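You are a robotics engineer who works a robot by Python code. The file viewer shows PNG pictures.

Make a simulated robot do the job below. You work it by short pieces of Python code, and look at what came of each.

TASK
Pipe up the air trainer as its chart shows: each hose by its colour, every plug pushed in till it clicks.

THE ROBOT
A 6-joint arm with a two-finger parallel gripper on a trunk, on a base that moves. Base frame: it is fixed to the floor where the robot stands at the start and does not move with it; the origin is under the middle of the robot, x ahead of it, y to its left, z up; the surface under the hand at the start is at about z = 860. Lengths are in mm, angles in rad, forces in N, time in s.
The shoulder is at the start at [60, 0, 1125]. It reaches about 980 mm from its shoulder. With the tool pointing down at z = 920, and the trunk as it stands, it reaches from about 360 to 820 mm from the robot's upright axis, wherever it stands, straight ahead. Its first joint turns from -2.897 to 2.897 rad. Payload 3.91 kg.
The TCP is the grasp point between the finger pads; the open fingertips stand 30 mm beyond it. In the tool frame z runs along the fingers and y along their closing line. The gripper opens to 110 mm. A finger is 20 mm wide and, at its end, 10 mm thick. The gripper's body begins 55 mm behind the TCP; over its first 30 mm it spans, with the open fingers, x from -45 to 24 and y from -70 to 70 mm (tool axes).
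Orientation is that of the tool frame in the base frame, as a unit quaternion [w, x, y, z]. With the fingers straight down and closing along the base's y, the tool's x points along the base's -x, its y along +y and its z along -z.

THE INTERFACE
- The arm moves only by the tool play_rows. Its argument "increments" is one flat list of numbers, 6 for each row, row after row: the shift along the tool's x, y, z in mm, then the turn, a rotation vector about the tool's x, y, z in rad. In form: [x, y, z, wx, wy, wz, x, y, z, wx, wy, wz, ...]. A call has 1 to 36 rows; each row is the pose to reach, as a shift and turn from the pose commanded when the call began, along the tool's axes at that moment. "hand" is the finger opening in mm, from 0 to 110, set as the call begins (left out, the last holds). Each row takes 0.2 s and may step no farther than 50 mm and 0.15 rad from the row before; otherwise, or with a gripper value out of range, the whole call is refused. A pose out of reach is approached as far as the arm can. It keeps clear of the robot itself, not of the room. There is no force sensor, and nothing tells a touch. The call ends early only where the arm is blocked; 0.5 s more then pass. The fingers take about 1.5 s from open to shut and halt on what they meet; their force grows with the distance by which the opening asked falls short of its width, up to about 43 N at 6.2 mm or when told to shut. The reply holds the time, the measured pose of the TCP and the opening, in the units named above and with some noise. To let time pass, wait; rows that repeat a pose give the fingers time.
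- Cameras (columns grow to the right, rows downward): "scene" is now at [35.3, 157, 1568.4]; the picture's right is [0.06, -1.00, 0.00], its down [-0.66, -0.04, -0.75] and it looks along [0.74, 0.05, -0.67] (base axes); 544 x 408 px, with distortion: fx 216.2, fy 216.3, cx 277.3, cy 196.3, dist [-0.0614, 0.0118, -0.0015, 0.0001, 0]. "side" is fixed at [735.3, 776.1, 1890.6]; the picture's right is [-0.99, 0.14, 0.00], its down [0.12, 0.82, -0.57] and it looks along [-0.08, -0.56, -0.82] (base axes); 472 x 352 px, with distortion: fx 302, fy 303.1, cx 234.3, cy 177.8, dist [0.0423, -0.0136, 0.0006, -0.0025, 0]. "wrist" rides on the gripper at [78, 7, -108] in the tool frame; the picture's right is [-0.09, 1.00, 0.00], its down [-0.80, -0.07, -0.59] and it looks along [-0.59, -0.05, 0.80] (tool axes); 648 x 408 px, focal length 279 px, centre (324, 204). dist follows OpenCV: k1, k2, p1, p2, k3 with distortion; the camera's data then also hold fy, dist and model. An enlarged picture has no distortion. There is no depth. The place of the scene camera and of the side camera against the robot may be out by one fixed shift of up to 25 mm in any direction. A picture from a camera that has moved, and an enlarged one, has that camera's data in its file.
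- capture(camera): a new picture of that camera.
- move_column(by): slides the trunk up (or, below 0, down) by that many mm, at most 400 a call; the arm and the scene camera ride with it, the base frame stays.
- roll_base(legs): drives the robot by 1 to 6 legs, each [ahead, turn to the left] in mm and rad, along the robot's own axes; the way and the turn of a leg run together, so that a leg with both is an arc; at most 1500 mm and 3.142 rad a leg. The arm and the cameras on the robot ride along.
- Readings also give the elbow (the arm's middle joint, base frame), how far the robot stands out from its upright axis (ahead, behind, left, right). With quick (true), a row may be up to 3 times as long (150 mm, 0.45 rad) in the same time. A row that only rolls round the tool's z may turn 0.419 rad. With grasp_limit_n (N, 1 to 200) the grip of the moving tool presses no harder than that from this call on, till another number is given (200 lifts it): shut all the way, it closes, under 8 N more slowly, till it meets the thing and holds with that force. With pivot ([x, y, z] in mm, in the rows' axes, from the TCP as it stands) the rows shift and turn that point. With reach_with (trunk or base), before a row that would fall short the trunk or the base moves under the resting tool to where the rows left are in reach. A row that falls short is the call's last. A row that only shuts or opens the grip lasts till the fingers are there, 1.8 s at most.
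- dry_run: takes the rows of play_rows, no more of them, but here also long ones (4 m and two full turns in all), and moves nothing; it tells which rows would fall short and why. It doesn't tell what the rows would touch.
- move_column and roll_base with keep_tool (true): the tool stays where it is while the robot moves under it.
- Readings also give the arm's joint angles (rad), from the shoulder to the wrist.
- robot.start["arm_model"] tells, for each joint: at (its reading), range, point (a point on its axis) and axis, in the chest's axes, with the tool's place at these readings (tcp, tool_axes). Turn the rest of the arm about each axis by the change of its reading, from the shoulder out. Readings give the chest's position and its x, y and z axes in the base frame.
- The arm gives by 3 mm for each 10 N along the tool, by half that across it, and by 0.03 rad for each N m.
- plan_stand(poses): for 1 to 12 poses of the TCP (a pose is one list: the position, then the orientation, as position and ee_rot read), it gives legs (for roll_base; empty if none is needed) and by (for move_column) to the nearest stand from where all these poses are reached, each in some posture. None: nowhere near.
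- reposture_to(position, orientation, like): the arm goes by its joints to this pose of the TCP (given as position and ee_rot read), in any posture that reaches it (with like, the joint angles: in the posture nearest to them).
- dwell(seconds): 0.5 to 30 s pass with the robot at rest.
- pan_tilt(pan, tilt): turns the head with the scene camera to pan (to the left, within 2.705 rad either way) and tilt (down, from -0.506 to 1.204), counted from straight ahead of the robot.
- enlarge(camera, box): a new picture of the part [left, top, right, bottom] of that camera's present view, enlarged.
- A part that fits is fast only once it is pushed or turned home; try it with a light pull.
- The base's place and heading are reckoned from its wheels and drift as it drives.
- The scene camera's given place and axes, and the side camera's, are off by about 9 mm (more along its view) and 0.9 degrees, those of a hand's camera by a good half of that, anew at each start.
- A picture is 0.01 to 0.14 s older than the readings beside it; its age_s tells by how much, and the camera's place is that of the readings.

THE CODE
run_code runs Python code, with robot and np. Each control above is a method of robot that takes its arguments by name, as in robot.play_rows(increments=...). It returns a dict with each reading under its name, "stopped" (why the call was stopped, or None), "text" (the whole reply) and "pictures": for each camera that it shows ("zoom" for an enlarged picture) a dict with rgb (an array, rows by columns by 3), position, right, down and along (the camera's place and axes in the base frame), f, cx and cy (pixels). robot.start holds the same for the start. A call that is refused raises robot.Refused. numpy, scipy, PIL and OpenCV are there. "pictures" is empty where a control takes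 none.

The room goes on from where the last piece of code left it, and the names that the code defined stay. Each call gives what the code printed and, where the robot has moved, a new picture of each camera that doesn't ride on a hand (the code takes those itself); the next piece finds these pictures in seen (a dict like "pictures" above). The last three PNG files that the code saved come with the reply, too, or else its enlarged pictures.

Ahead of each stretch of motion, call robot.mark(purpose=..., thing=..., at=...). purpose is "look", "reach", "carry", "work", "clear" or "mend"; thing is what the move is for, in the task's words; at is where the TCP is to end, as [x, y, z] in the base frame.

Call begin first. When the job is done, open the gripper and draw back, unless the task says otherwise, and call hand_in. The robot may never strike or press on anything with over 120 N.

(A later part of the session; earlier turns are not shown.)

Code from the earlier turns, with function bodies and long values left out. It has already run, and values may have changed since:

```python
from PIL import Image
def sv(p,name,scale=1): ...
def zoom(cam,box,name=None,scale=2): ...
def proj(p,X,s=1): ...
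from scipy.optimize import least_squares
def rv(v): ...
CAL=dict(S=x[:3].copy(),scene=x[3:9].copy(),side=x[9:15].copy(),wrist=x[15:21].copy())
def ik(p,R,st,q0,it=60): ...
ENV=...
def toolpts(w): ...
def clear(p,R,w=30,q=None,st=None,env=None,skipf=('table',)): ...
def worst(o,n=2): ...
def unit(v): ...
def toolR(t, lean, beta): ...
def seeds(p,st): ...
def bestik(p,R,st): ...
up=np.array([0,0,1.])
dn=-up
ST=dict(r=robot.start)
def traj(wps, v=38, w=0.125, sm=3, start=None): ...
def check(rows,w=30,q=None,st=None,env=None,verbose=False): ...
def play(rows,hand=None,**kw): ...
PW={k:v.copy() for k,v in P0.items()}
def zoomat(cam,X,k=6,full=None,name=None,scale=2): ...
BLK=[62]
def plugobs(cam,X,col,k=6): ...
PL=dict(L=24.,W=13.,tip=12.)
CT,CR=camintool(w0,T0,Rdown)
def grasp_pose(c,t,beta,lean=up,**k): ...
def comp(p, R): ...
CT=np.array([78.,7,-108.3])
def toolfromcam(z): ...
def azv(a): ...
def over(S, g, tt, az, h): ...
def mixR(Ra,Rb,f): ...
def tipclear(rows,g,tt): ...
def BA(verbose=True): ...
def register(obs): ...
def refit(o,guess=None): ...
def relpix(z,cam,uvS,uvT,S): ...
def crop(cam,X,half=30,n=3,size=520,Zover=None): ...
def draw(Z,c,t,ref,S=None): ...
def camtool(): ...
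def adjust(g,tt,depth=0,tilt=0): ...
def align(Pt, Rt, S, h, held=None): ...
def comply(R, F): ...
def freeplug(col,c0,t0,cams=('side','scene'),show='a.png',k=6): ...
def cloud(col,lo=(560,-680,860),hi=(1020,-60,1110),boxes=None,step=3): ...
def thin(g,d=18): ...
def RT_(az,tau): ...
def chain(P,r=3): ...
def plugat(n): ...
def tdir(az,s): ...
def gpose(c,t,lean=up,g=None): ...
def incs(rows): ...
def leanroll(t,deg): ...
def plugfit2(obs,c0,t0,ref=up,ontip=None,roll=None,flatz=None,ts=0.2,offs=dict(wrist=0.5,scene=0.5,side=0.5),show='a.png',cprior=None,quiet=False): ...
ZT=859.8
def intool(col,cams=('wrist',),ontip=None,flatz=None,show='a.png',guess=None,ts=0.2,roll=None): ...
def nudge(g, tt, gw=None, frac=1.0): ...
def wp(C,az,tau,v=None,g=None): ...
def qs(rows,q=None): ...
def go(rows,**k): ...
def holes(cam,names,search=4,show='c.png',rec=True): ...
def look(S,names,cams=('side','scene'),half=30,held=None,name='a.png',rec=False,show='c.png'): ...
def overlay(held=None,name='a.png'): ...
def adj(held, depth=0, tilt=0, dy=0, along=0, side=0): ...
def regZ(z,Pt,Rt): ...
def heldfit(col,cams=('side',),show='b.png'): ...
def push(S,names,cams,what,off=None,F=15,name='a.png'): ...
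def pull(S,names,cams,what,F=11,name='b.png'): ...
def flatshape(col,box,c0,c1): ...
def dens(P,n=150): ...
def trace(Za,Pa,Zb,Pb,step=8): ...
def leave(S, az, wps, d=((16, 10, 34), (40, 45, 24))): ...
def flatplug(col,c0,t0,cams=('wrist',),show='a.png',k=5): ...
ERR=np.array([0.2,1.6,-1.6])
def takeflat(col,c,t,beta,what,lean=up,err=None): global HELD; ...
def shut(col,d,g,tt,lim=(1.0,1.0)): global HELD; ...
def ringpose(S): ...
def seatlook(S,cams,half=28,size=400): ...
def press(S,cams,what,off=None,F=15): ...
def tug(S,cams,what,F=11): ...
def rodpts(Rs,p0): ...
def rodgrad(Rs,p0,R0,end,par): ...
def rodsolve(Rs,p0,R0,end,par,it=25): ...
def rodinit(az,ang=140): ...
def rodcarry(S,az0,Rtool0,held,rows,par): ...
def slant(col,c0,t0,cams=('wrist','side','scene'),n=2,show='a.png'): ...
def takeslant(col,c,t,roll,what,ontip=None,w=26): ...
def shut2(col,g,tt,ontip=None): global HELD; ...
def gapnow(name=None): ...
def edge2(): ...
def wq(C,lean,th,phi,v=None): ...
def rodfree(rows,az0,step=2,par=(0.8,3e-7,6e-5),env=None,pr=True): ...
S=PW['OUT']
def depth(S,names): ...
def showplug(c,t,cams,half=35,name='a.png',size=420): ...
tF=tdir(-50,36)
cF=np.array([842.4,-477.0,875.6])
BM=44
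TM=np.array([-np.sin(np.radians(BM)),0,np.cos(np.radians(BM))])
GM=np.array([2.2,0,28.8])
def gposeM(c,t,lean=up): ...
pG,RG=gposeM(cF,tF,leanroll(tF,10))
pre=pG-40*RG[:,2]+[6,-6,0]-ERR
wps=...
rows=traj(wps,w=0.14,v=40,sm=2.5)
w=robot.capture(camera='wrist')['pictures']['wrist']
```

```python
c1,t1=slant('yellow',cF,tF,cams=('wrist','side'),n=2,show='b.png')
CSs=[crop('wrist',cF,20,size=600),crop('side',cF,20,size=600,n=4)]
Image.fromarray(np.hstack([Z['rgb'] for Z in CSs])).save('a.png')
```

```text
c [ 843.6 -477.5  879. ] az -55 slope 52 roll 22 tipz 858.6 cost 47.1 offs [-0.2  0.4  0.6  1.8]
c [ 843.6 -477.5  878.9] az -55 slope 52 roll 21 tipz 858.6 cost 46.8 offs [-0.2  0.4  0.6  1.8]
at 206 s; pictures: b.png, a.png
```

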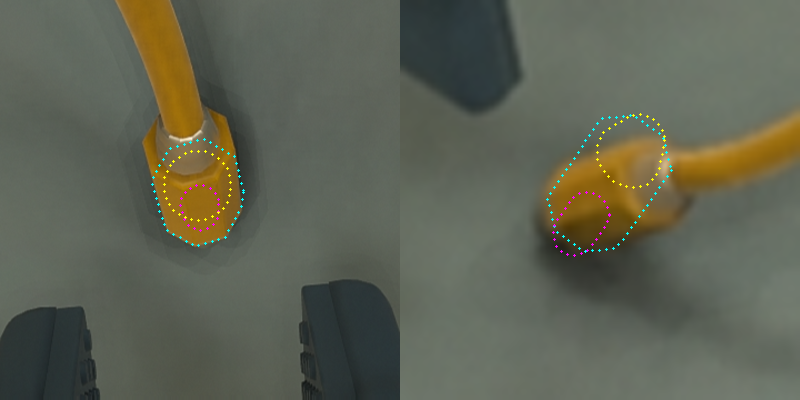

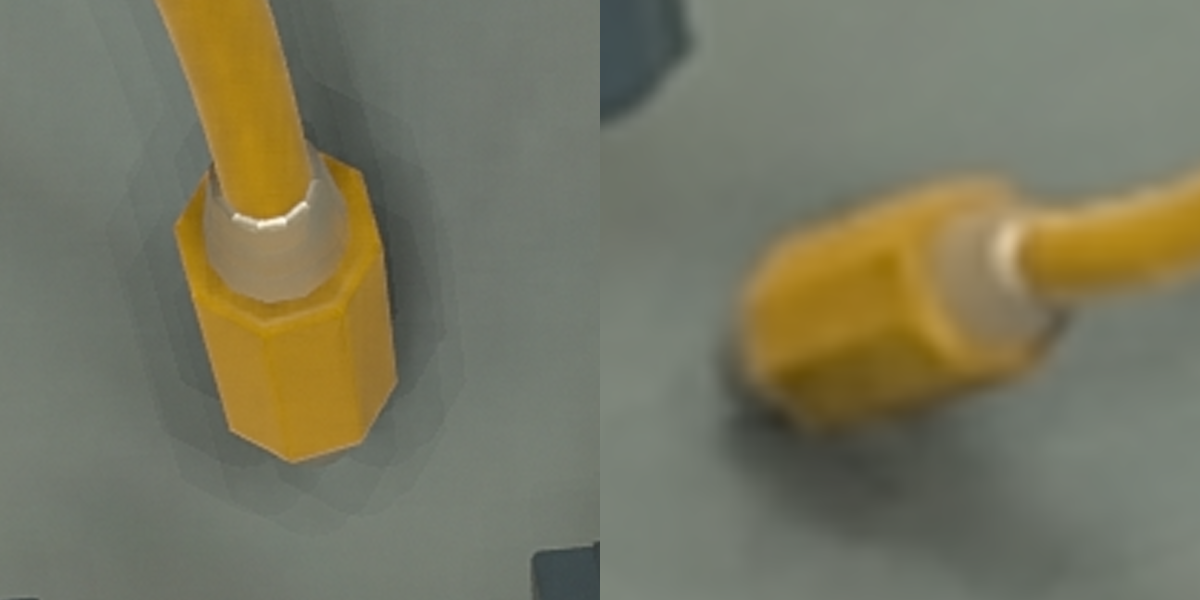

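```python
def vfit(Z,picks,c0,t0,Zs=None,side=None,ontip=None,quiet=False,cprior=None):
    # picks: (k, s, (u,v)): corner k round the axis, s=-1 rear / +1 front ; side: [(s_mm,(u,v))] axis points in another picture
    r=PL['W']/2/np.cos(np.pi/8); t0=unit(t0); a0=unit(np.cross(t0,up)) if abs(t0[2])<0.95 else unit(np.cross(t0,Z['position']-c0)); b0=np.cross(a0,t0); best=None
    def un(x):
        t=unit(t0+x[3]*a0+x[4]*b0); a=unit(a0-(a0@t)*t); return x[:3],t,a,np.cross(t,a)
    for sg in (1,-1):
        for r0 in np.arange(0,6.28,0.785):
            def res(x):
                c,t,a,b=un(x); o=[]
                for k,s,uv in picks:
                    an=x[5]+sg*k*np.pi/4; o.append((proj(Z,c+s*11.3*t+r*(np.cos(an)*a+np.sin(an)*b))-uv)/3)
                for s,uv in side or []: o.append((proj(Zs,c+s*t)+x[6:8]*15-uv)/6)
                o.append(x[6:8]/0.7); o.append([((c+22*t)[2]-3-ontip)/0.7 if ontip else 0,x[3]/0.3,x[4]/0.3])
                if cprior: o.append((c-c0)/cprior)
                return np.concatenate(o)
            s=least_squares(res,np.r_[c0,0,0,r0,0,0],x_scale=[1,1,1,.03,.03,.1,1,1])
            if best is None or s.cost<best[0].cost: best=(s,sg)
    s,sg=best; c,t,a,b=un(s.x); rf=np.cos(s.x[5]+np.pi/8)*a+np.sin(s.x[5]+np.pi/8)*b
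    rl=np.degrees(np.arctan2(rf@np.cross(t,leanroll(t,0)),rf@leanroll(t,0))); rl=(-rl+22.5)%45-22.5
    if not quiet: print('c',c,'az %.1f slope %.1f leanroll %.0f tipz %.1f cost %.1f'%(np.degrees(np.arctan2(t[1],t[0])),np.degrees(np.arcsin(-t[2])),rl,(c+22*t)[2]-3,s.cost),s.x[6:])
    return c,t,rf
pk=[(0,-1,(175,227)),(1,-1,(198,302)),(2,-1,(267,333)),(3,-1,(342,313)),(4,-1,(382,243)),(5,-1,(362,172)),(1,1,(230,431)),(2,1,(293,462)),(3,1,(360,443)),(4,1,(397,380))]
c1,t1,rf=vfit(CSs[0],pk,cF,tF,CSs[1],[(-12,(380,277)),(12,(225,335))],ontip=ZT)
c2,t2,rf2=vfit(CSs[0],pk,cF,tF,ontip=ZT)
c3,t3,rf3=vfit(CSs[0],pk,cF,tF)
Image.fromarray(np.hstack([draw(Z,c1,t1,rf) for Z in CSs])).save('a.png')
```

```text
c [ 842.4 -477.8  875.8] az -48.5 slope 36.6 leanroll 20 tipz 859.7 cost 4.1 [0.2 0.9]
c [ 842.3 -477.6  876.1] az -48.5 slope 36.5 leanroll 20 tipz 860.0 cost 1.8 [0. 0.]
c [ 841.9 -477.   877.3] az -48.6 slope 36.7 leanroll 20 tipz 861.2 cost 1.4 [0. 0.]
at 206 s; pictures: a.png
```

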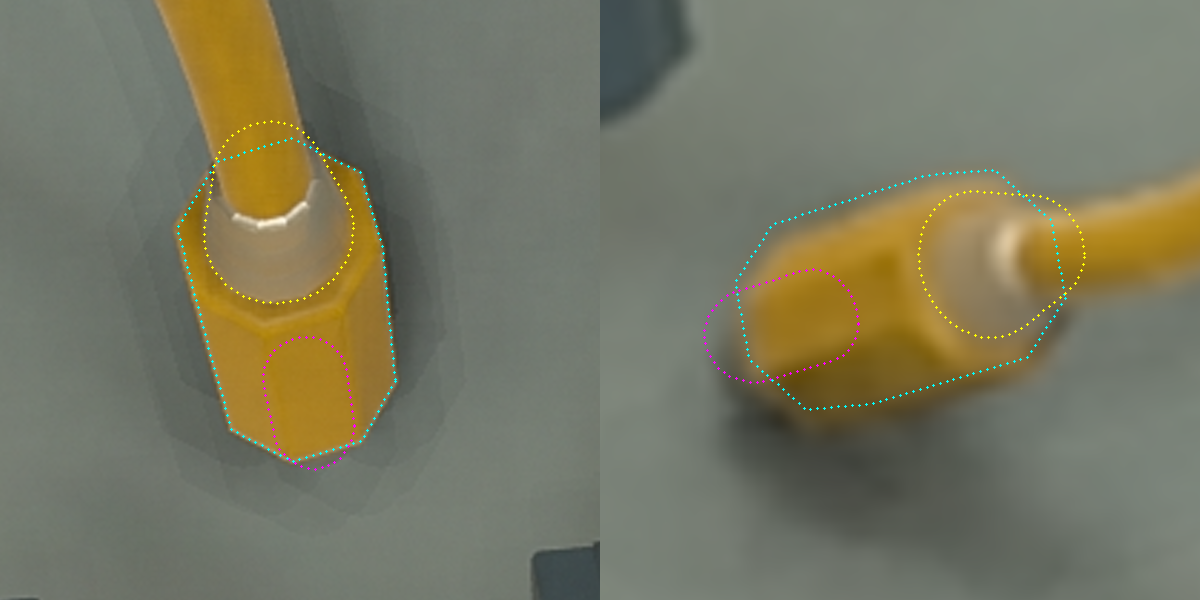

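```python
for d in (0,10,20,-20,-25): 
    l=leanroll(t1,d); print(d,(np.degrees(np.arctan2(np.cross(l,rf)@t1,l@rf))+22.5)%45-22.5)
Pt,Rt=toolfromcam(robot.capture(camera='wrist')['pictures']['wrist']); print(Pt-ST['cp'])
pG,RG=gposeM(c2,t1,leanroll(t1,18)); pc=pG-np.array([-0.6,1.9,-1.4])
rows=traj([(pc-14*RG[:,2],RG,16),(pc,RG,9)],sm=1.5,w=0.1); check(rows,26)
T=toolpts(26); X=T[:20,:3]@RG.T+pG; print('lowest finger',(X[:,2]-T[:20,3]).min()-ZT, pG, RG[:,2])
```

```text
0 -20.265224712024548
10 -10.265224712024576
20 -0.26522471202454767
-20 4.7347752879754665
-25 -0.26522471202454767
[-0.5  0.5  0.1]
rows 5 joint margin 0.99 max dq 0.05 q end [0.11, 1.07, 1.31, -0.41, 0.77, 0.68] [('hyel', (24, 2)), ('hred', (37, 4)), ('plate', (65, 4)), ('hgreen', (72, 4))]
lowest finger 9.609716593780718 [ 845.2 -470.8  904. ] [-0.  -0.3 -1. ]
at 206 s; pictures: none, as the robot has not moved
```

```python
def toolfromZ(Z):
    R=np.c_[Z['right'],Z['down'],Z['along']]; Rt=R@rv(CAL['wrist'][3:]).T@CR.T; return Z['position']-Rt@(CT+CR@CAL['wrist'][:3]),Rt
Pt,Rt=toolfromZ(CSs[0]); print(Pt-ST['cp'])
cc=ST['cp']+ST['cR']@(Rt.T@(c2-Pt)); tc=ST['cR']@Rt.T@t2; print(cc-c2)
pc,RG=gposeM(cc,tc,leanroll(tc,18))
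rows=traj([(pc-14*RG[:,2],RG,16),(pc,RG,9)],sm=1.5,w=0.1); check(rows,26)
robot.mark(purpose='reach',thing='yellow hose free plug',at=pG.round().tolist()); play(rows)
CSs=[crop('wrist',c2,20,size=600),crop('side',c2,20,size=600,n=3)]
Pt,Rt=toolfromZ(CSs[0])
Image.fromarray(np.vstack([np.hstack([Z['rgb'] for Z in CSs]),np.hstack([draw(Z,Pt+Rt@GM,Rt@TM,Rt[:,1]) for Z in CSs])])).save('a.png')
```

```text
[-0.5  0.5  0.1]
[ 0.7 -0.4 -0.1]
rows 5 joint margin 0.99 max dq 0.05 q end [0.11, 1.07, 1.31, -0.42, 0.77, 0.68] [('hyel', (24, 3)), ('hred', (35, 4)), ('plate', (65, 4)), ('hgreen', (72, 4))]
t 207.8 pos [ 846.8 -468.7  902.4] err [ 1.   2.4 -1.5] rot err deg [-0.13, 0.01, -0.19] grip 25.9 q [0.11, 1.07, 1.32, -0.42, 0.76, 0.69]
at 208 s; pictures: scene, side, a.png
```

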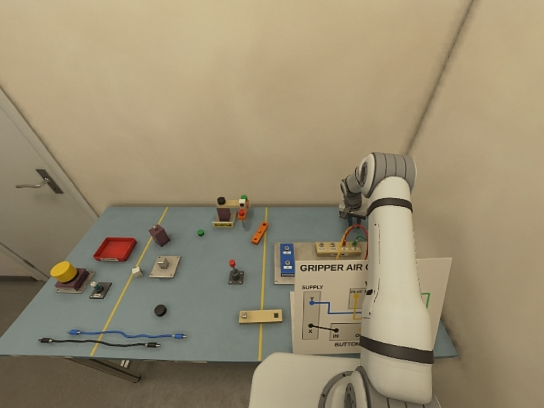

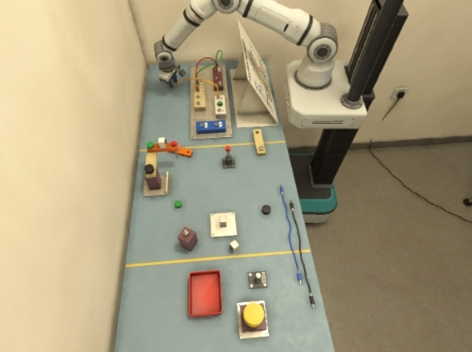

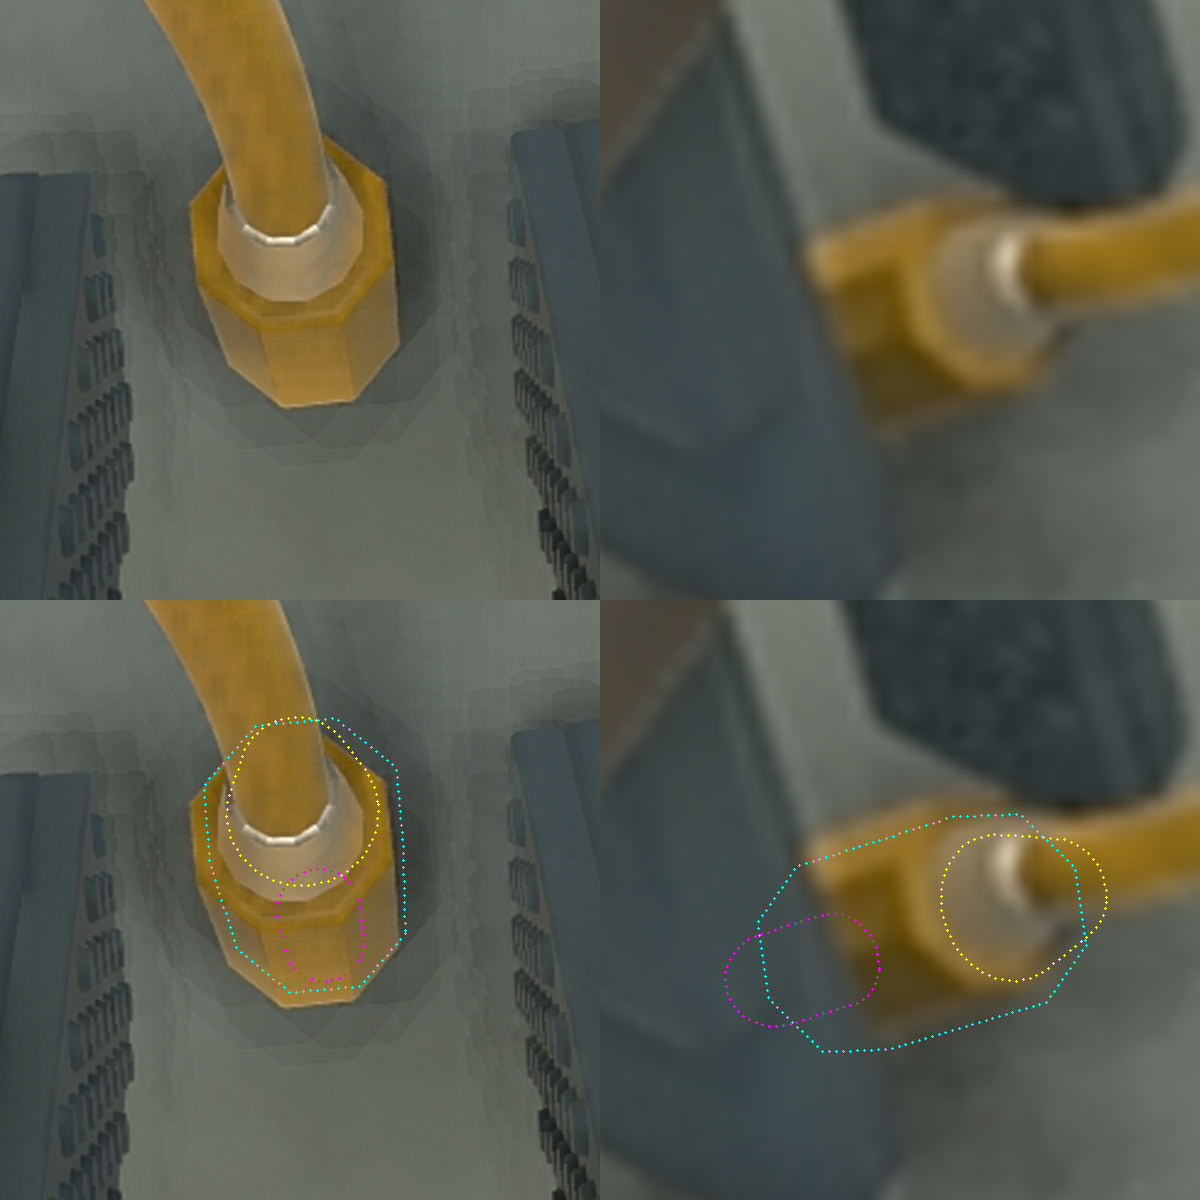

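```python
pk=[(0,-1,(190,203)),(1,-1,(196,275)),(2,-1,(260,334)),(3,-1,(347,327)),(4,-1,(392,258)),(5,-1,(386,180)),(6,-1,(325,138)),(1,1,(229,364)),(2,1,(285,408)),(3,1,(354,401)),(4,1,(399,343))]
c3,t3,rf3=vfit(CSs[0],pk,c2,t2,ontip=ZT); c4,t4,_=vfit(CSs[0],pk,c2,t2)
g=Rt.T@(c3-Pt); tt=Rt.T@t3; print(g,tt.round(3).tolist(),np.degrees(np.arctan2(tt[0],tt[2])),Rt.T@(c4-Pt),GM)
d=g-GM; d=d if np.linalg.norm(d)>1.5 else d*0
R=ST['cR'].copy(); play([(ST['cp']+R@d,R)]*3,hand=0)
CSs=[crop('wrist',c2,20,size=600),crop('side',c2,20,size=600,n=3)]
Pt,Rt=toolfromZ(CSs[0]); g1=g-d; g1[1]=0
Image.fromarray(np.vstack([np.hstack([Z['rgb'] for Z in CSs]),np.hstack([draw(Z,Pt+Rt@g1,Rt@tt,Rt[:,1]) for Z in CSs])])).save('a.png'); print(g1)
```

```text
c [ 841.  -476.1  876.4] az -48.0 slope 37.1 leanroll 19 tipz 860.1 cost 8.9 [0. 0.]
c [ 840.6 -475.6  877.1] az -48.0 slope 37.2 leanroll 19 tipz 860.8 cost 8.5 [0. 0.]
[ 2.2 -0.6 26.9] [-0.69, 0.007, 0.724] -43.60489582876466 [ 2.6 -0.6 26.1] [ 2.2  0.  28.8]
t 208.5 pos [ 845.8 -469.9  905.3] err [ 0.2  1.2 -0.6] rot err deg [0.12, 0.04, -0.2] grip 10.8 q [0.11, 1.07, 1.31, -0.42, 0.77, 0.68]
[ 2.2  0.  28.8]
at 209 s; pictures: scene, side, a.png
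```

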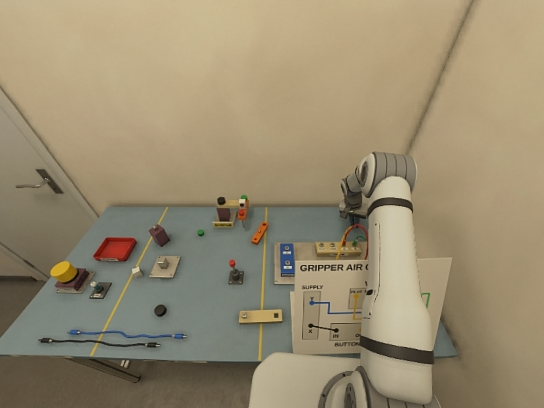

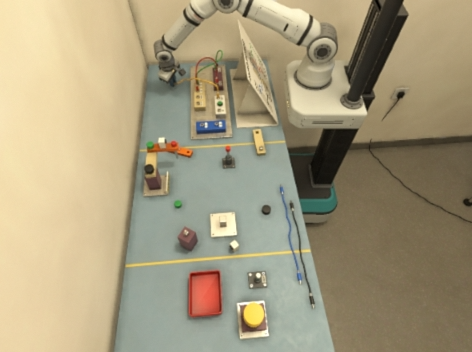

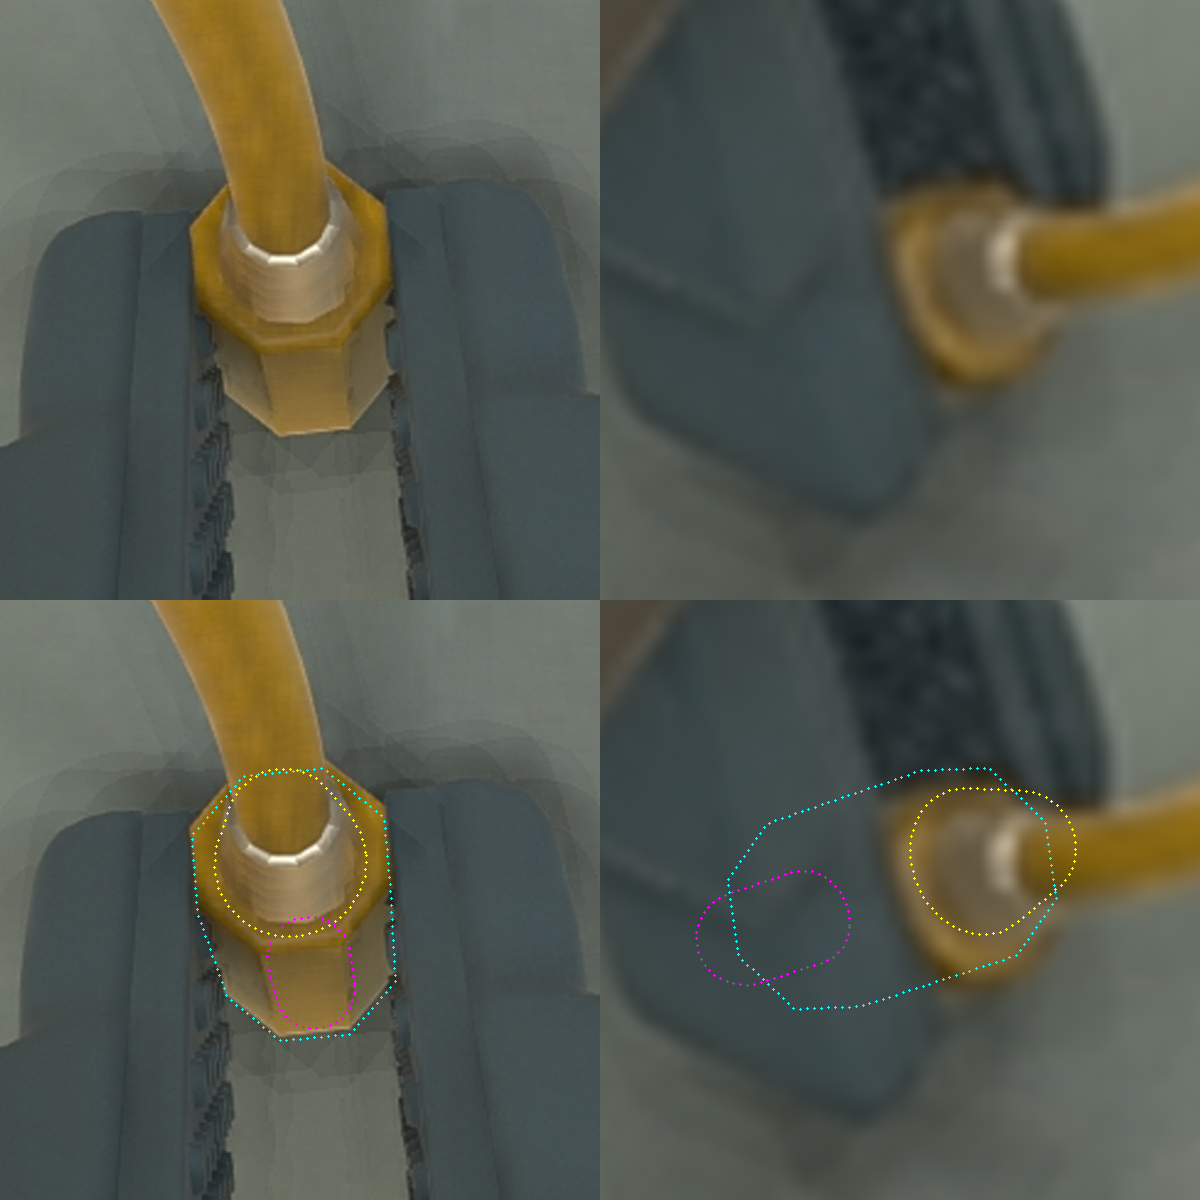

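```python
pk=[(0,-1,(190,228)),(1,-1,(197,299)),(2,-1,(259,356)),(3,-1,(346,349)),(4,-1,(390,281)),(5,-1,(386,205)),(6,-1,(326,160)),(1,1,(224,391)),(2,1,(280,436)),(3,1,(350,428))]
c3,t3,rf3=vfit(CSs[0],pk,c2,t2,ontip=ZT); c4,t4,_=vfit(CSs[0],pk,c2,t2)
g=Rt.T@(c3-Pt); tt=Rt.T@t3; print(g,tt.round(3).tolist(),np.degrees(np.arctan2(tt[0],tt[2])),Rt.T@(c4-Pt))
HELD=(np.array([g[0],g[1],g[2]]),unit(tt)); S=PW['PILOT']
env={k:v for k,v in ENV.items() if k!='hyel'}
for az in (-15,0,15,30,45,60):
    p,R=over(S,*HELD,az,-13.7); q,ok=ik(p,R,ST['st'],ST['q']); print(az,ok,np.round(q,2).tolist(),worst(clear(p,R,11,q,ST['st'],env),4),worst(clear(p,R,26,q,ST['st'],env),3))
```

```text
c [ 842.5 -477.7  876.4] az -48.5 slope 36.4 leanroll 19 tipz 860.4 cost 7.4 [0. 0.]
c [ 841.9 -476.7  877.9] az -48.5 slope 36.6 leanroll 19 tipz 861.8 cost 6.2 [0. 0.]
[ 2.5  0.  29.2] [-0.696, -0.002, 0.718] -44.10882746984401 [ 3.4  0.1 27.6]
-15 True [-0.01, 1.16, 1.17, 0.09, 1.57, 0.09] [('valve', 5), ('plate', 38), ('hred', 38), ('pA', 55)] [('valve', 5), ('plate', 38), ('hred', 38)]
0 True [-0.07, 1.16, 1.17, -0.05, 1.58, -0.05] [('valve', 5), ('plate', 38), ('wallB', 56), ('hred', 58)] [('valve', 5), ('plate', 38), ('pA', 56)]
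15 True [-0.14, 1.15, 1.21, -0.19, 1.54, -0.19] [('valve', 5), ('plate', 38), ('wallB', 65), ('pA', 67)] [('valve', 5), ('plate', 38), ('pA', 60)]
30 True [-0.2, 1.11, 1.29, -0.33, 1.46, -0.32] [('valve', 5), ('plate', 38), ('supply', 65), ('button', 65)] [('valve', 5), ('plate', 38), ('button', 61)]
45 True [-0.25, 1.07, 1.4, -0.47, 1.35, -0.42] [('valve', 5), ('plate', 38), ('supply', 60), ('button', 63)] [('valve', 5), ('plate', 38), ('button', 58)]
60 True [-0.3, 1.01, 1.53, -0.62, 1.22, -0.49] [('valve', 5), ('plate', 38), ('supply', 52), ('button', 61)] [('valve', 5), ('plate', 38), ('supply', 52)]
at 209 s; pictures: none, as the robot has not moved
```

```python
az=15; p,R=over(S,*HELD,az,8); p=p-ERR; R0=ST['cR'].copy(); C0=ST['cp']+R0@HELD[0]; C1=p+R@HELD[0]
def wc(C,R,v=None):
    p=np.array(C,float)-R@HELD[0]; return (p,R) if v is None else (p,R,v)
wps=[wc(C0+[-2,6,25],mixR(R0,R,0.08),20),wc([828,-410,950],mixR(R0,R,0.4)),wc([790,-335,975],mixR(R0,R,0.8)),wc(C1+[8,-3,24],R,26),(p,R,12)]
rows=traj(wps,sm=2); check(rows,11,env=env); print(tipclear(rows,*HELD))
print([round(np.linalg.norm(a+b@HELD[0]-PW['OUT']-[0,0,11])) for a,b in rows])
```

```text
rows 15 joint margin 0.40 max dq 0.12 q end [-0.13, 1.1, 1.22, -0.19, 1.56, -0.2] [('valve', (28, 14)), ('wallB', (33, 8)), ('hred', (38, 0)), ('plate', (61, 14))]
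{'table': 7, 'valve': 10, 'hyel': 15}
[260, 254, 244, 231, 219, 206, 193, 180, 169, 153, 133, 118, 109, 104, 103]
at 209 s; pictures: none, as the robot has not moved
```

```python
wps=[wc(C0+[-3,7,25],mixR(R0,R,0.06),20),wc([812,-405,955],mixR(R0,R,0.35)),wc([772,-332,975],mixR(R0,R,0.78)),wc(C1+[6,-3,22],R,26),(p,R,12)]
rows=traj(wps,sm=2); check(rows,11,env=env); print(tipclear(rows,*HELD))
robot.mark(purpose='carry',thing='yellow hose plug to PILOT',at=(p+ERR).round().tolist()); go(rows)
w=robot.capture(camera='wrist')['pictures']['wrist']; sv(w,'w.png',2)
Pt,Rt=look(S,['FEED','IN','X','Y'],cams=('side','scene'),half=25)
```

```text
rows 15 joint margin 0.42 max dq 0.10 q end [-0.13, 1.1, 1.22, -0.19, 1.56, -0.2] [('valve', (28, 14)), ('hred', (37, 0)), ('wallB', (53, 9)), ('plate', (61, 14))]
{'table': 7, 'valve': 10, 'hyel': 12}
t 211.8 pos [ 755.1 -291.1  954.7] err [ 0.3  2.1 -2.3] rot err deg [-0.1, -0.05, 0.04] grip 10.8 q [-0.14, 1.11, 1.22, -0.19, 1.56, -0.2]
FEED off [-0.  -0.7] dia [6.7 7.1] exp [6.7 7. ] ok
IN off [-0.2 -0.4] dia [6.4 7.2] exp [6.5 7.2] ok
X off [-0.1 -0.3] dia [6.4 7.5] exp [6.5 7.5] ok
Y off [-0.1 -0.3] dia [6.7 7.6] exp [6.7 7.5] ok
registered tool [ 755.2 -291.5  954.2] cmd [ 754.8 -293.2  957. ] read [ 755.1 -291.1  954.7] cost 0.3
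tip - socket [ 0.2 -0.1  6.9] axis [-0.001, -0.005, -1.0]
at 212 s; pictures: scene, side, w.png, c.png, a.png
```

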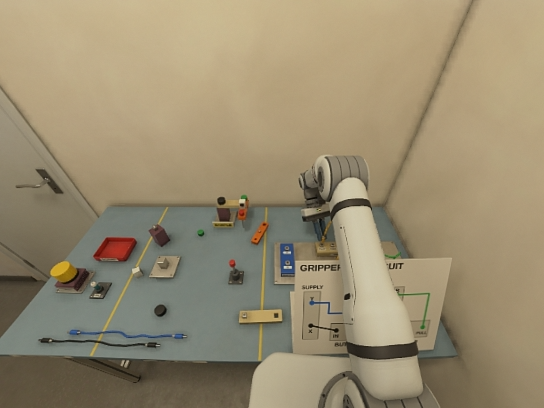

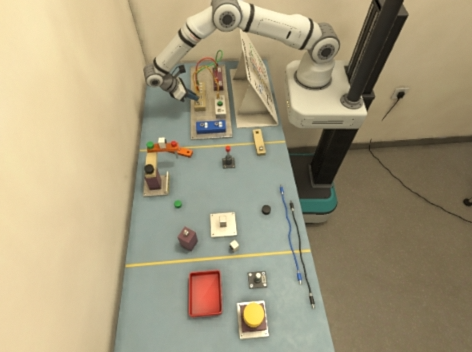

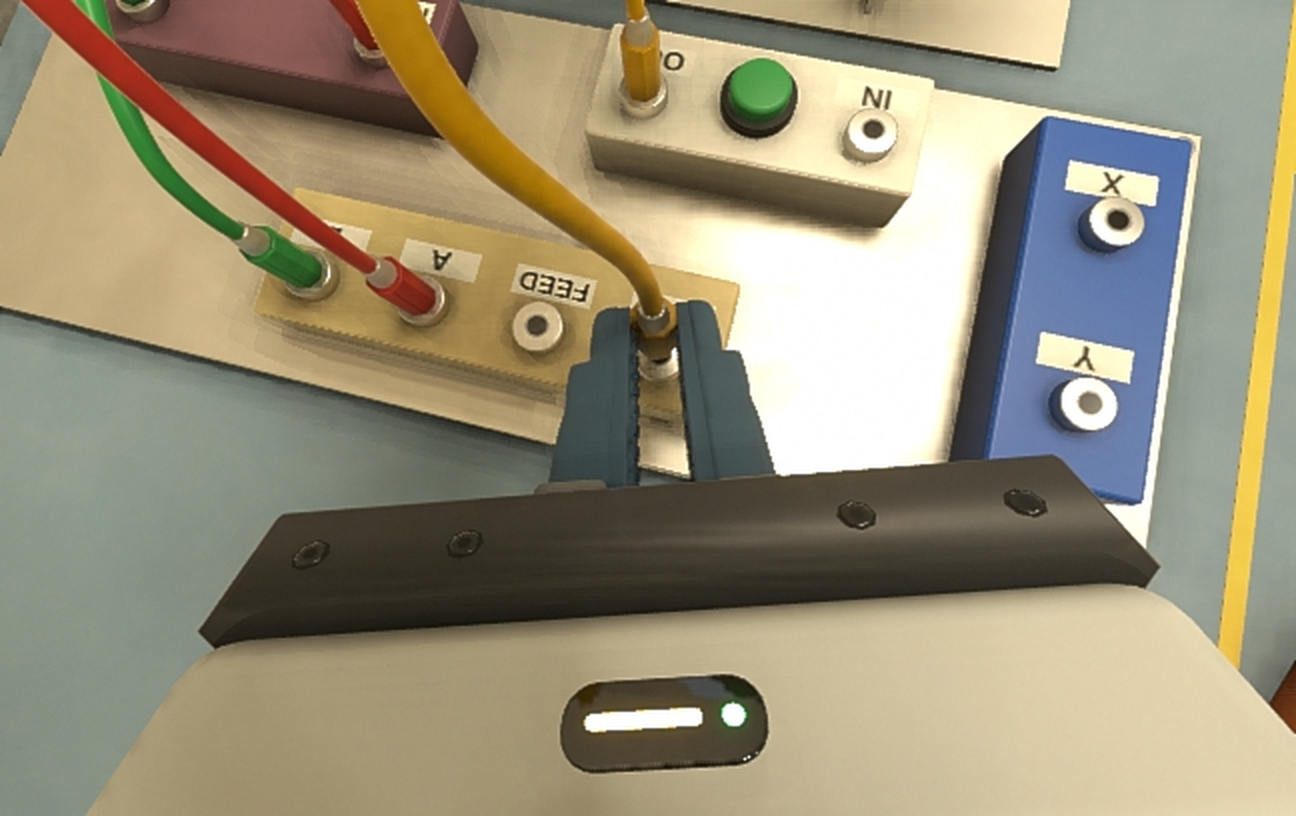

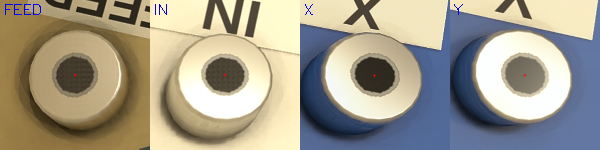

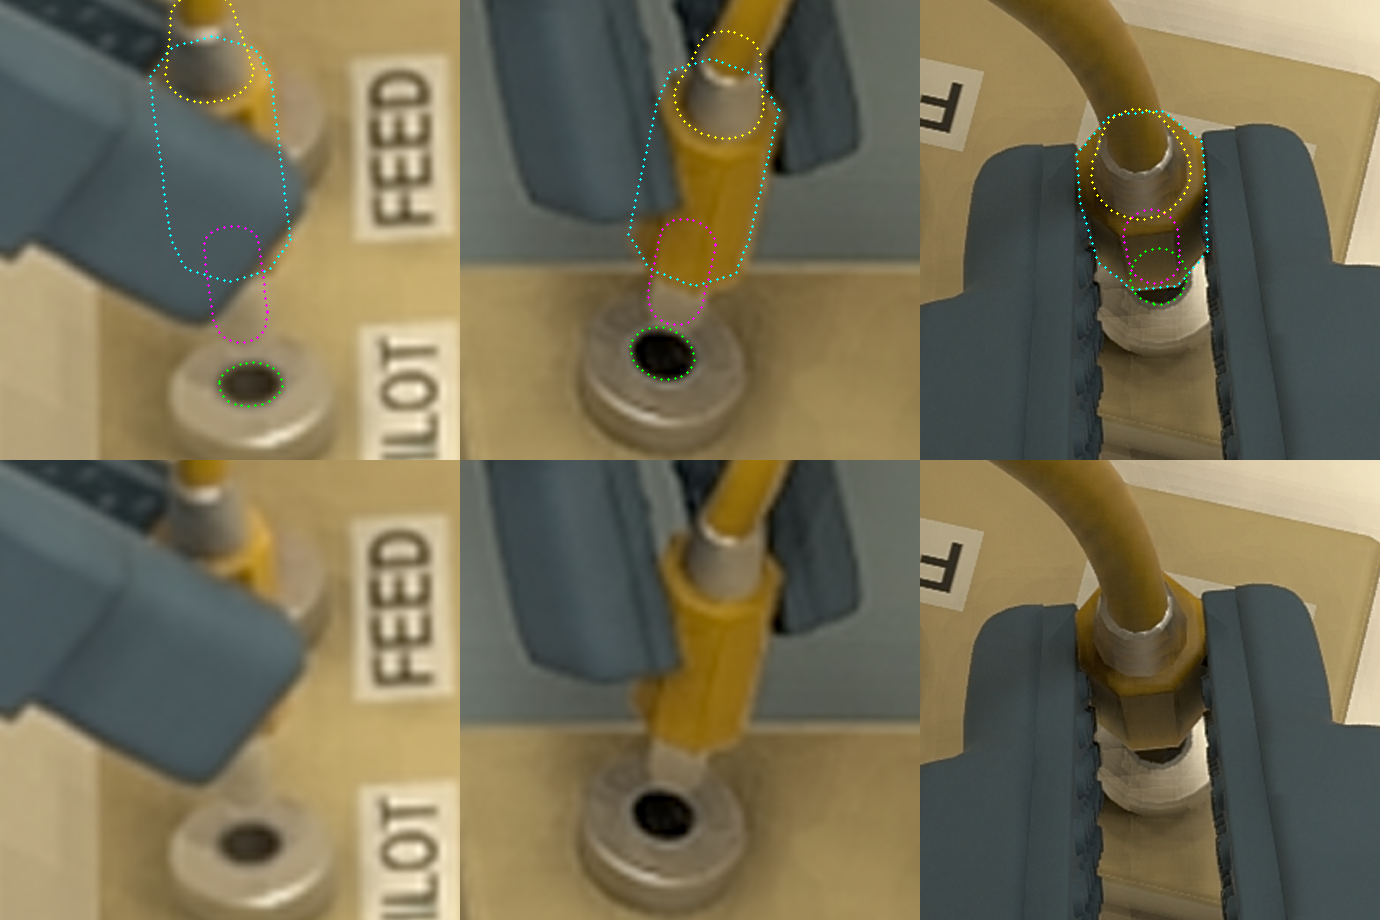

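```python
dz=press(S,('side','scene'),'yellow hose plug into PILOT',F=26); print(depth(S,['FEED','IN','X','Y']))
```

```text
t 214.1 pos [ 755.1 -291.2  934. ] err [2.4 2.4 3.4] rot err deg [-0.16, 0.05, -0.07] grip 10.8 q [-0.14, 1.15, 1.2, -0.19, 1.54, -0.19]
tool z read 934.0, seated would be 933.6
([0.27, 0.06, -12.71], 4.06, 4)
at 214 s; pictures: scene, side, a.png
```

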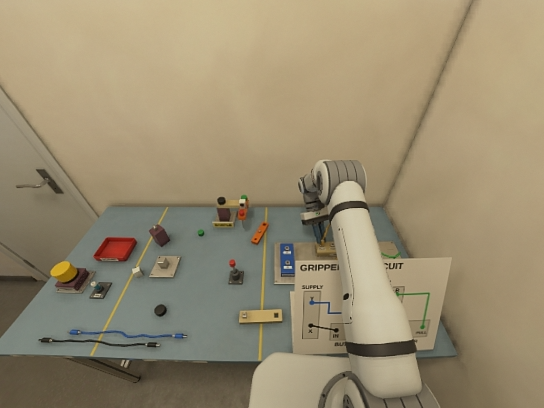

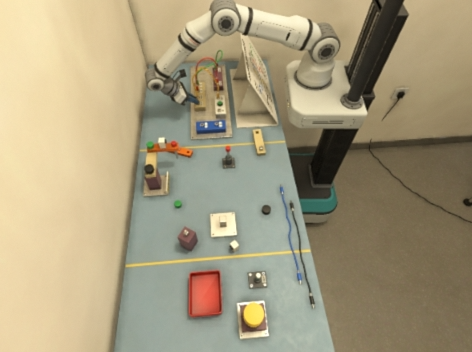

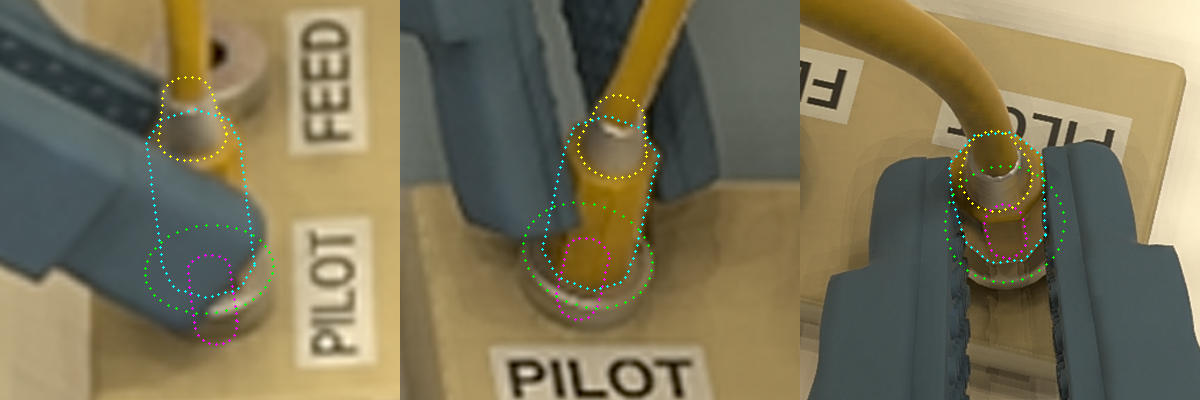

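```python
Za=crop('scene',S+[0,0,8],18,size=500,n=6)
dz=tug(S,('side','scene'),'yellow hose plug in PILOT',F=7); print(depth(S,['FEED','IN','X','Y']))
Zb=crop('scene',S+[0,0,8],18,size=500,n=6)
Image.fromarray(np.hstack([Za['rgb'],Zb['rgb'],draw(Zb,S+[0,0,11.3],dn,ST['R'][:,1])])).save('b.png')
```

```text
t 215.1 pos [ 755.  -291.2  934.1] err [-0.1  1.8 -4. ] rot err deg [-0.02, -0.19, -0.11] grip 10.8 q [-0.14, 1.14, 1.21, -0.19, 1.54, -0.19]
tool z read 934.1, seated would be 933.7
([0.11, -0.04, -13.08], -3.72, 4)
at 215 s; pictures: scene, side, a.png, b.png
```

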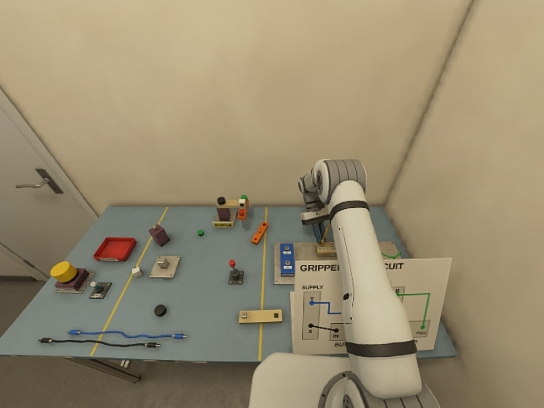

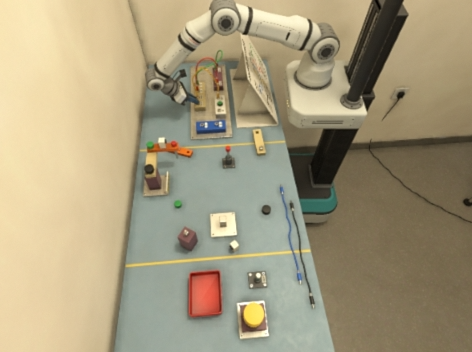

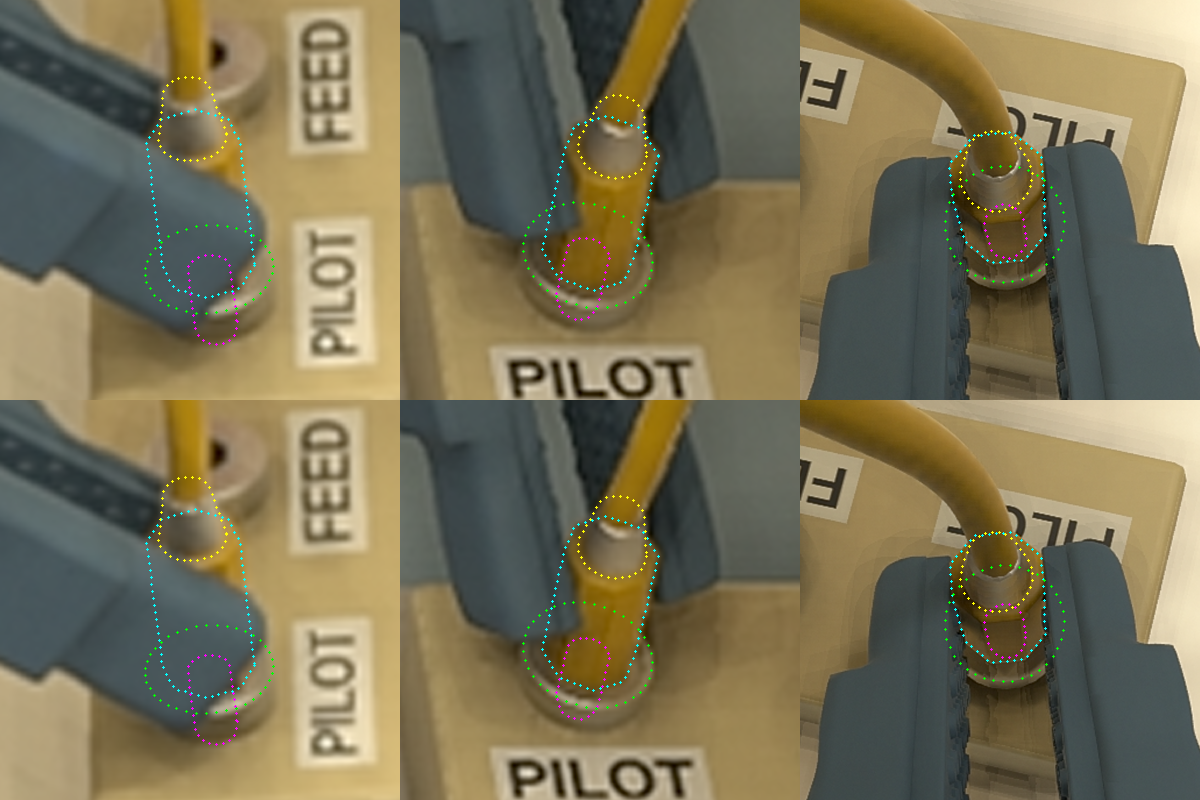

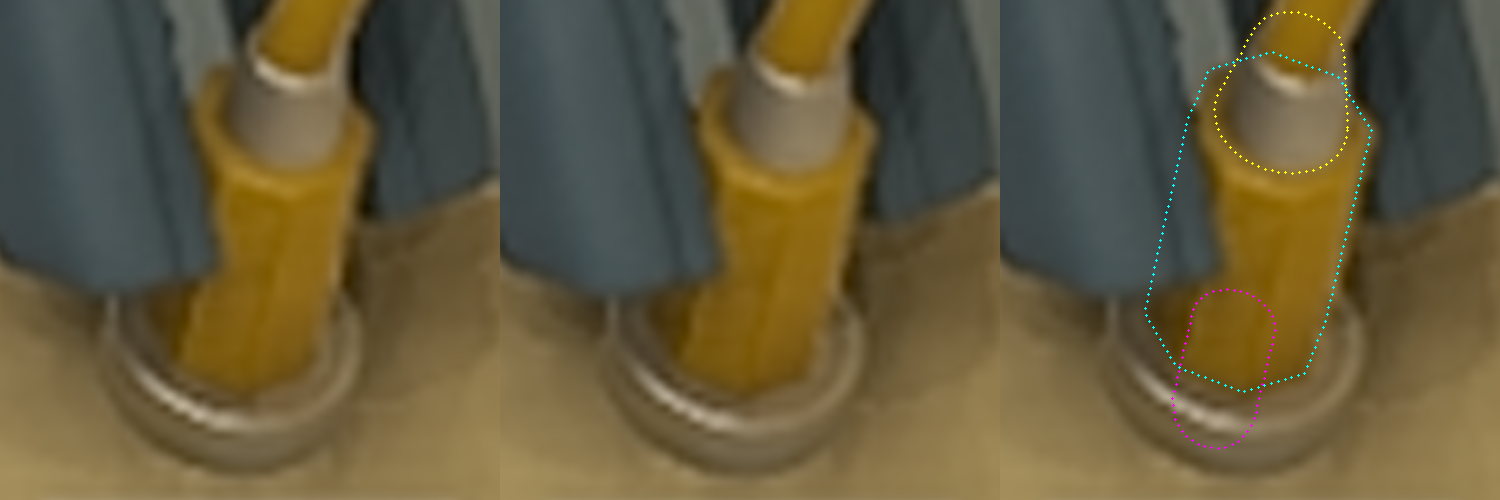

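```python
ENV['pPILOT']=plugat('PILOT'); print(ST['st'],BLK)
PLG={}
for nm,col,c0,a in [('kR','black',(428,273),-94),('kL','black',(453,608),86),('bR','blue',(449,197),-94),('bL','blue',(473,533),86)]:
    c0=np.array([*c0,ZT+6]); po=[plugobs(cam,c0,col,6) for cam in ('scene','side')]
    PLG[nm]=plugfit2(po,c0,azv(a),flatz=ZT+6,roll=0,offs=dict(side=0.7,scene=0.7),show=nm+'.png')
Image.fromarray(np.vstack([np.hstack([np.array(Image.open(n+'.png')) for n in r]) for r in (('kR','kL'),('bR','bL'))])).save('a.png')
for nm,(c,t) in PLG.items():
    p,R=grasp_pose(c,t,44,gap=1.0); q=bestik(p,R,ST['st']); print(nm,None if q is None else np.round(q,2).tolist())
z=zoom('scene',[20,290,220,370],'b.png',2.4)
```

```text
(164.8, -238.9, -0.14712964720951027, 1184.6) [62]
c [425.3 280.6 865. ] az -108 slope 0 roll 0 tipz 862.0 cost 370.1 offs [ 2.3  3.3 -2.2  3.3]
c [446.3 617.5 865.2] az 63 slope 1 roll 0 tipz 861.8 cost 453.6 offs [ 1.2  3.5 -2.4  2. ]
c [446.  200.7 865.8] az -94 slope 0 roll 0 tipz 862.7 cost 13.0 offs [-0.2  0.2 -0.1 -0.1]
c [466.4 536.6 865.7] az 84 slope 0 roll 0 tipz 862.6 cost 40.8 offs [ 0.1  0.4 -0.   0.2]
kR [-1.36, 1.43, 0.72, -0.03, 1.79, -0.03]
kL [-1.51, 1.44, 0.7, -0.68, 0.3, -2.3]
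bR [-1.35, 1.22, 1.22, -0.21, 1.49, -0.19]
bL [-1.37, 1.22, 1.21, 1.93, 0.19, 1.03]
at 215 s; pictures: bL.png, a.png, b.png
```

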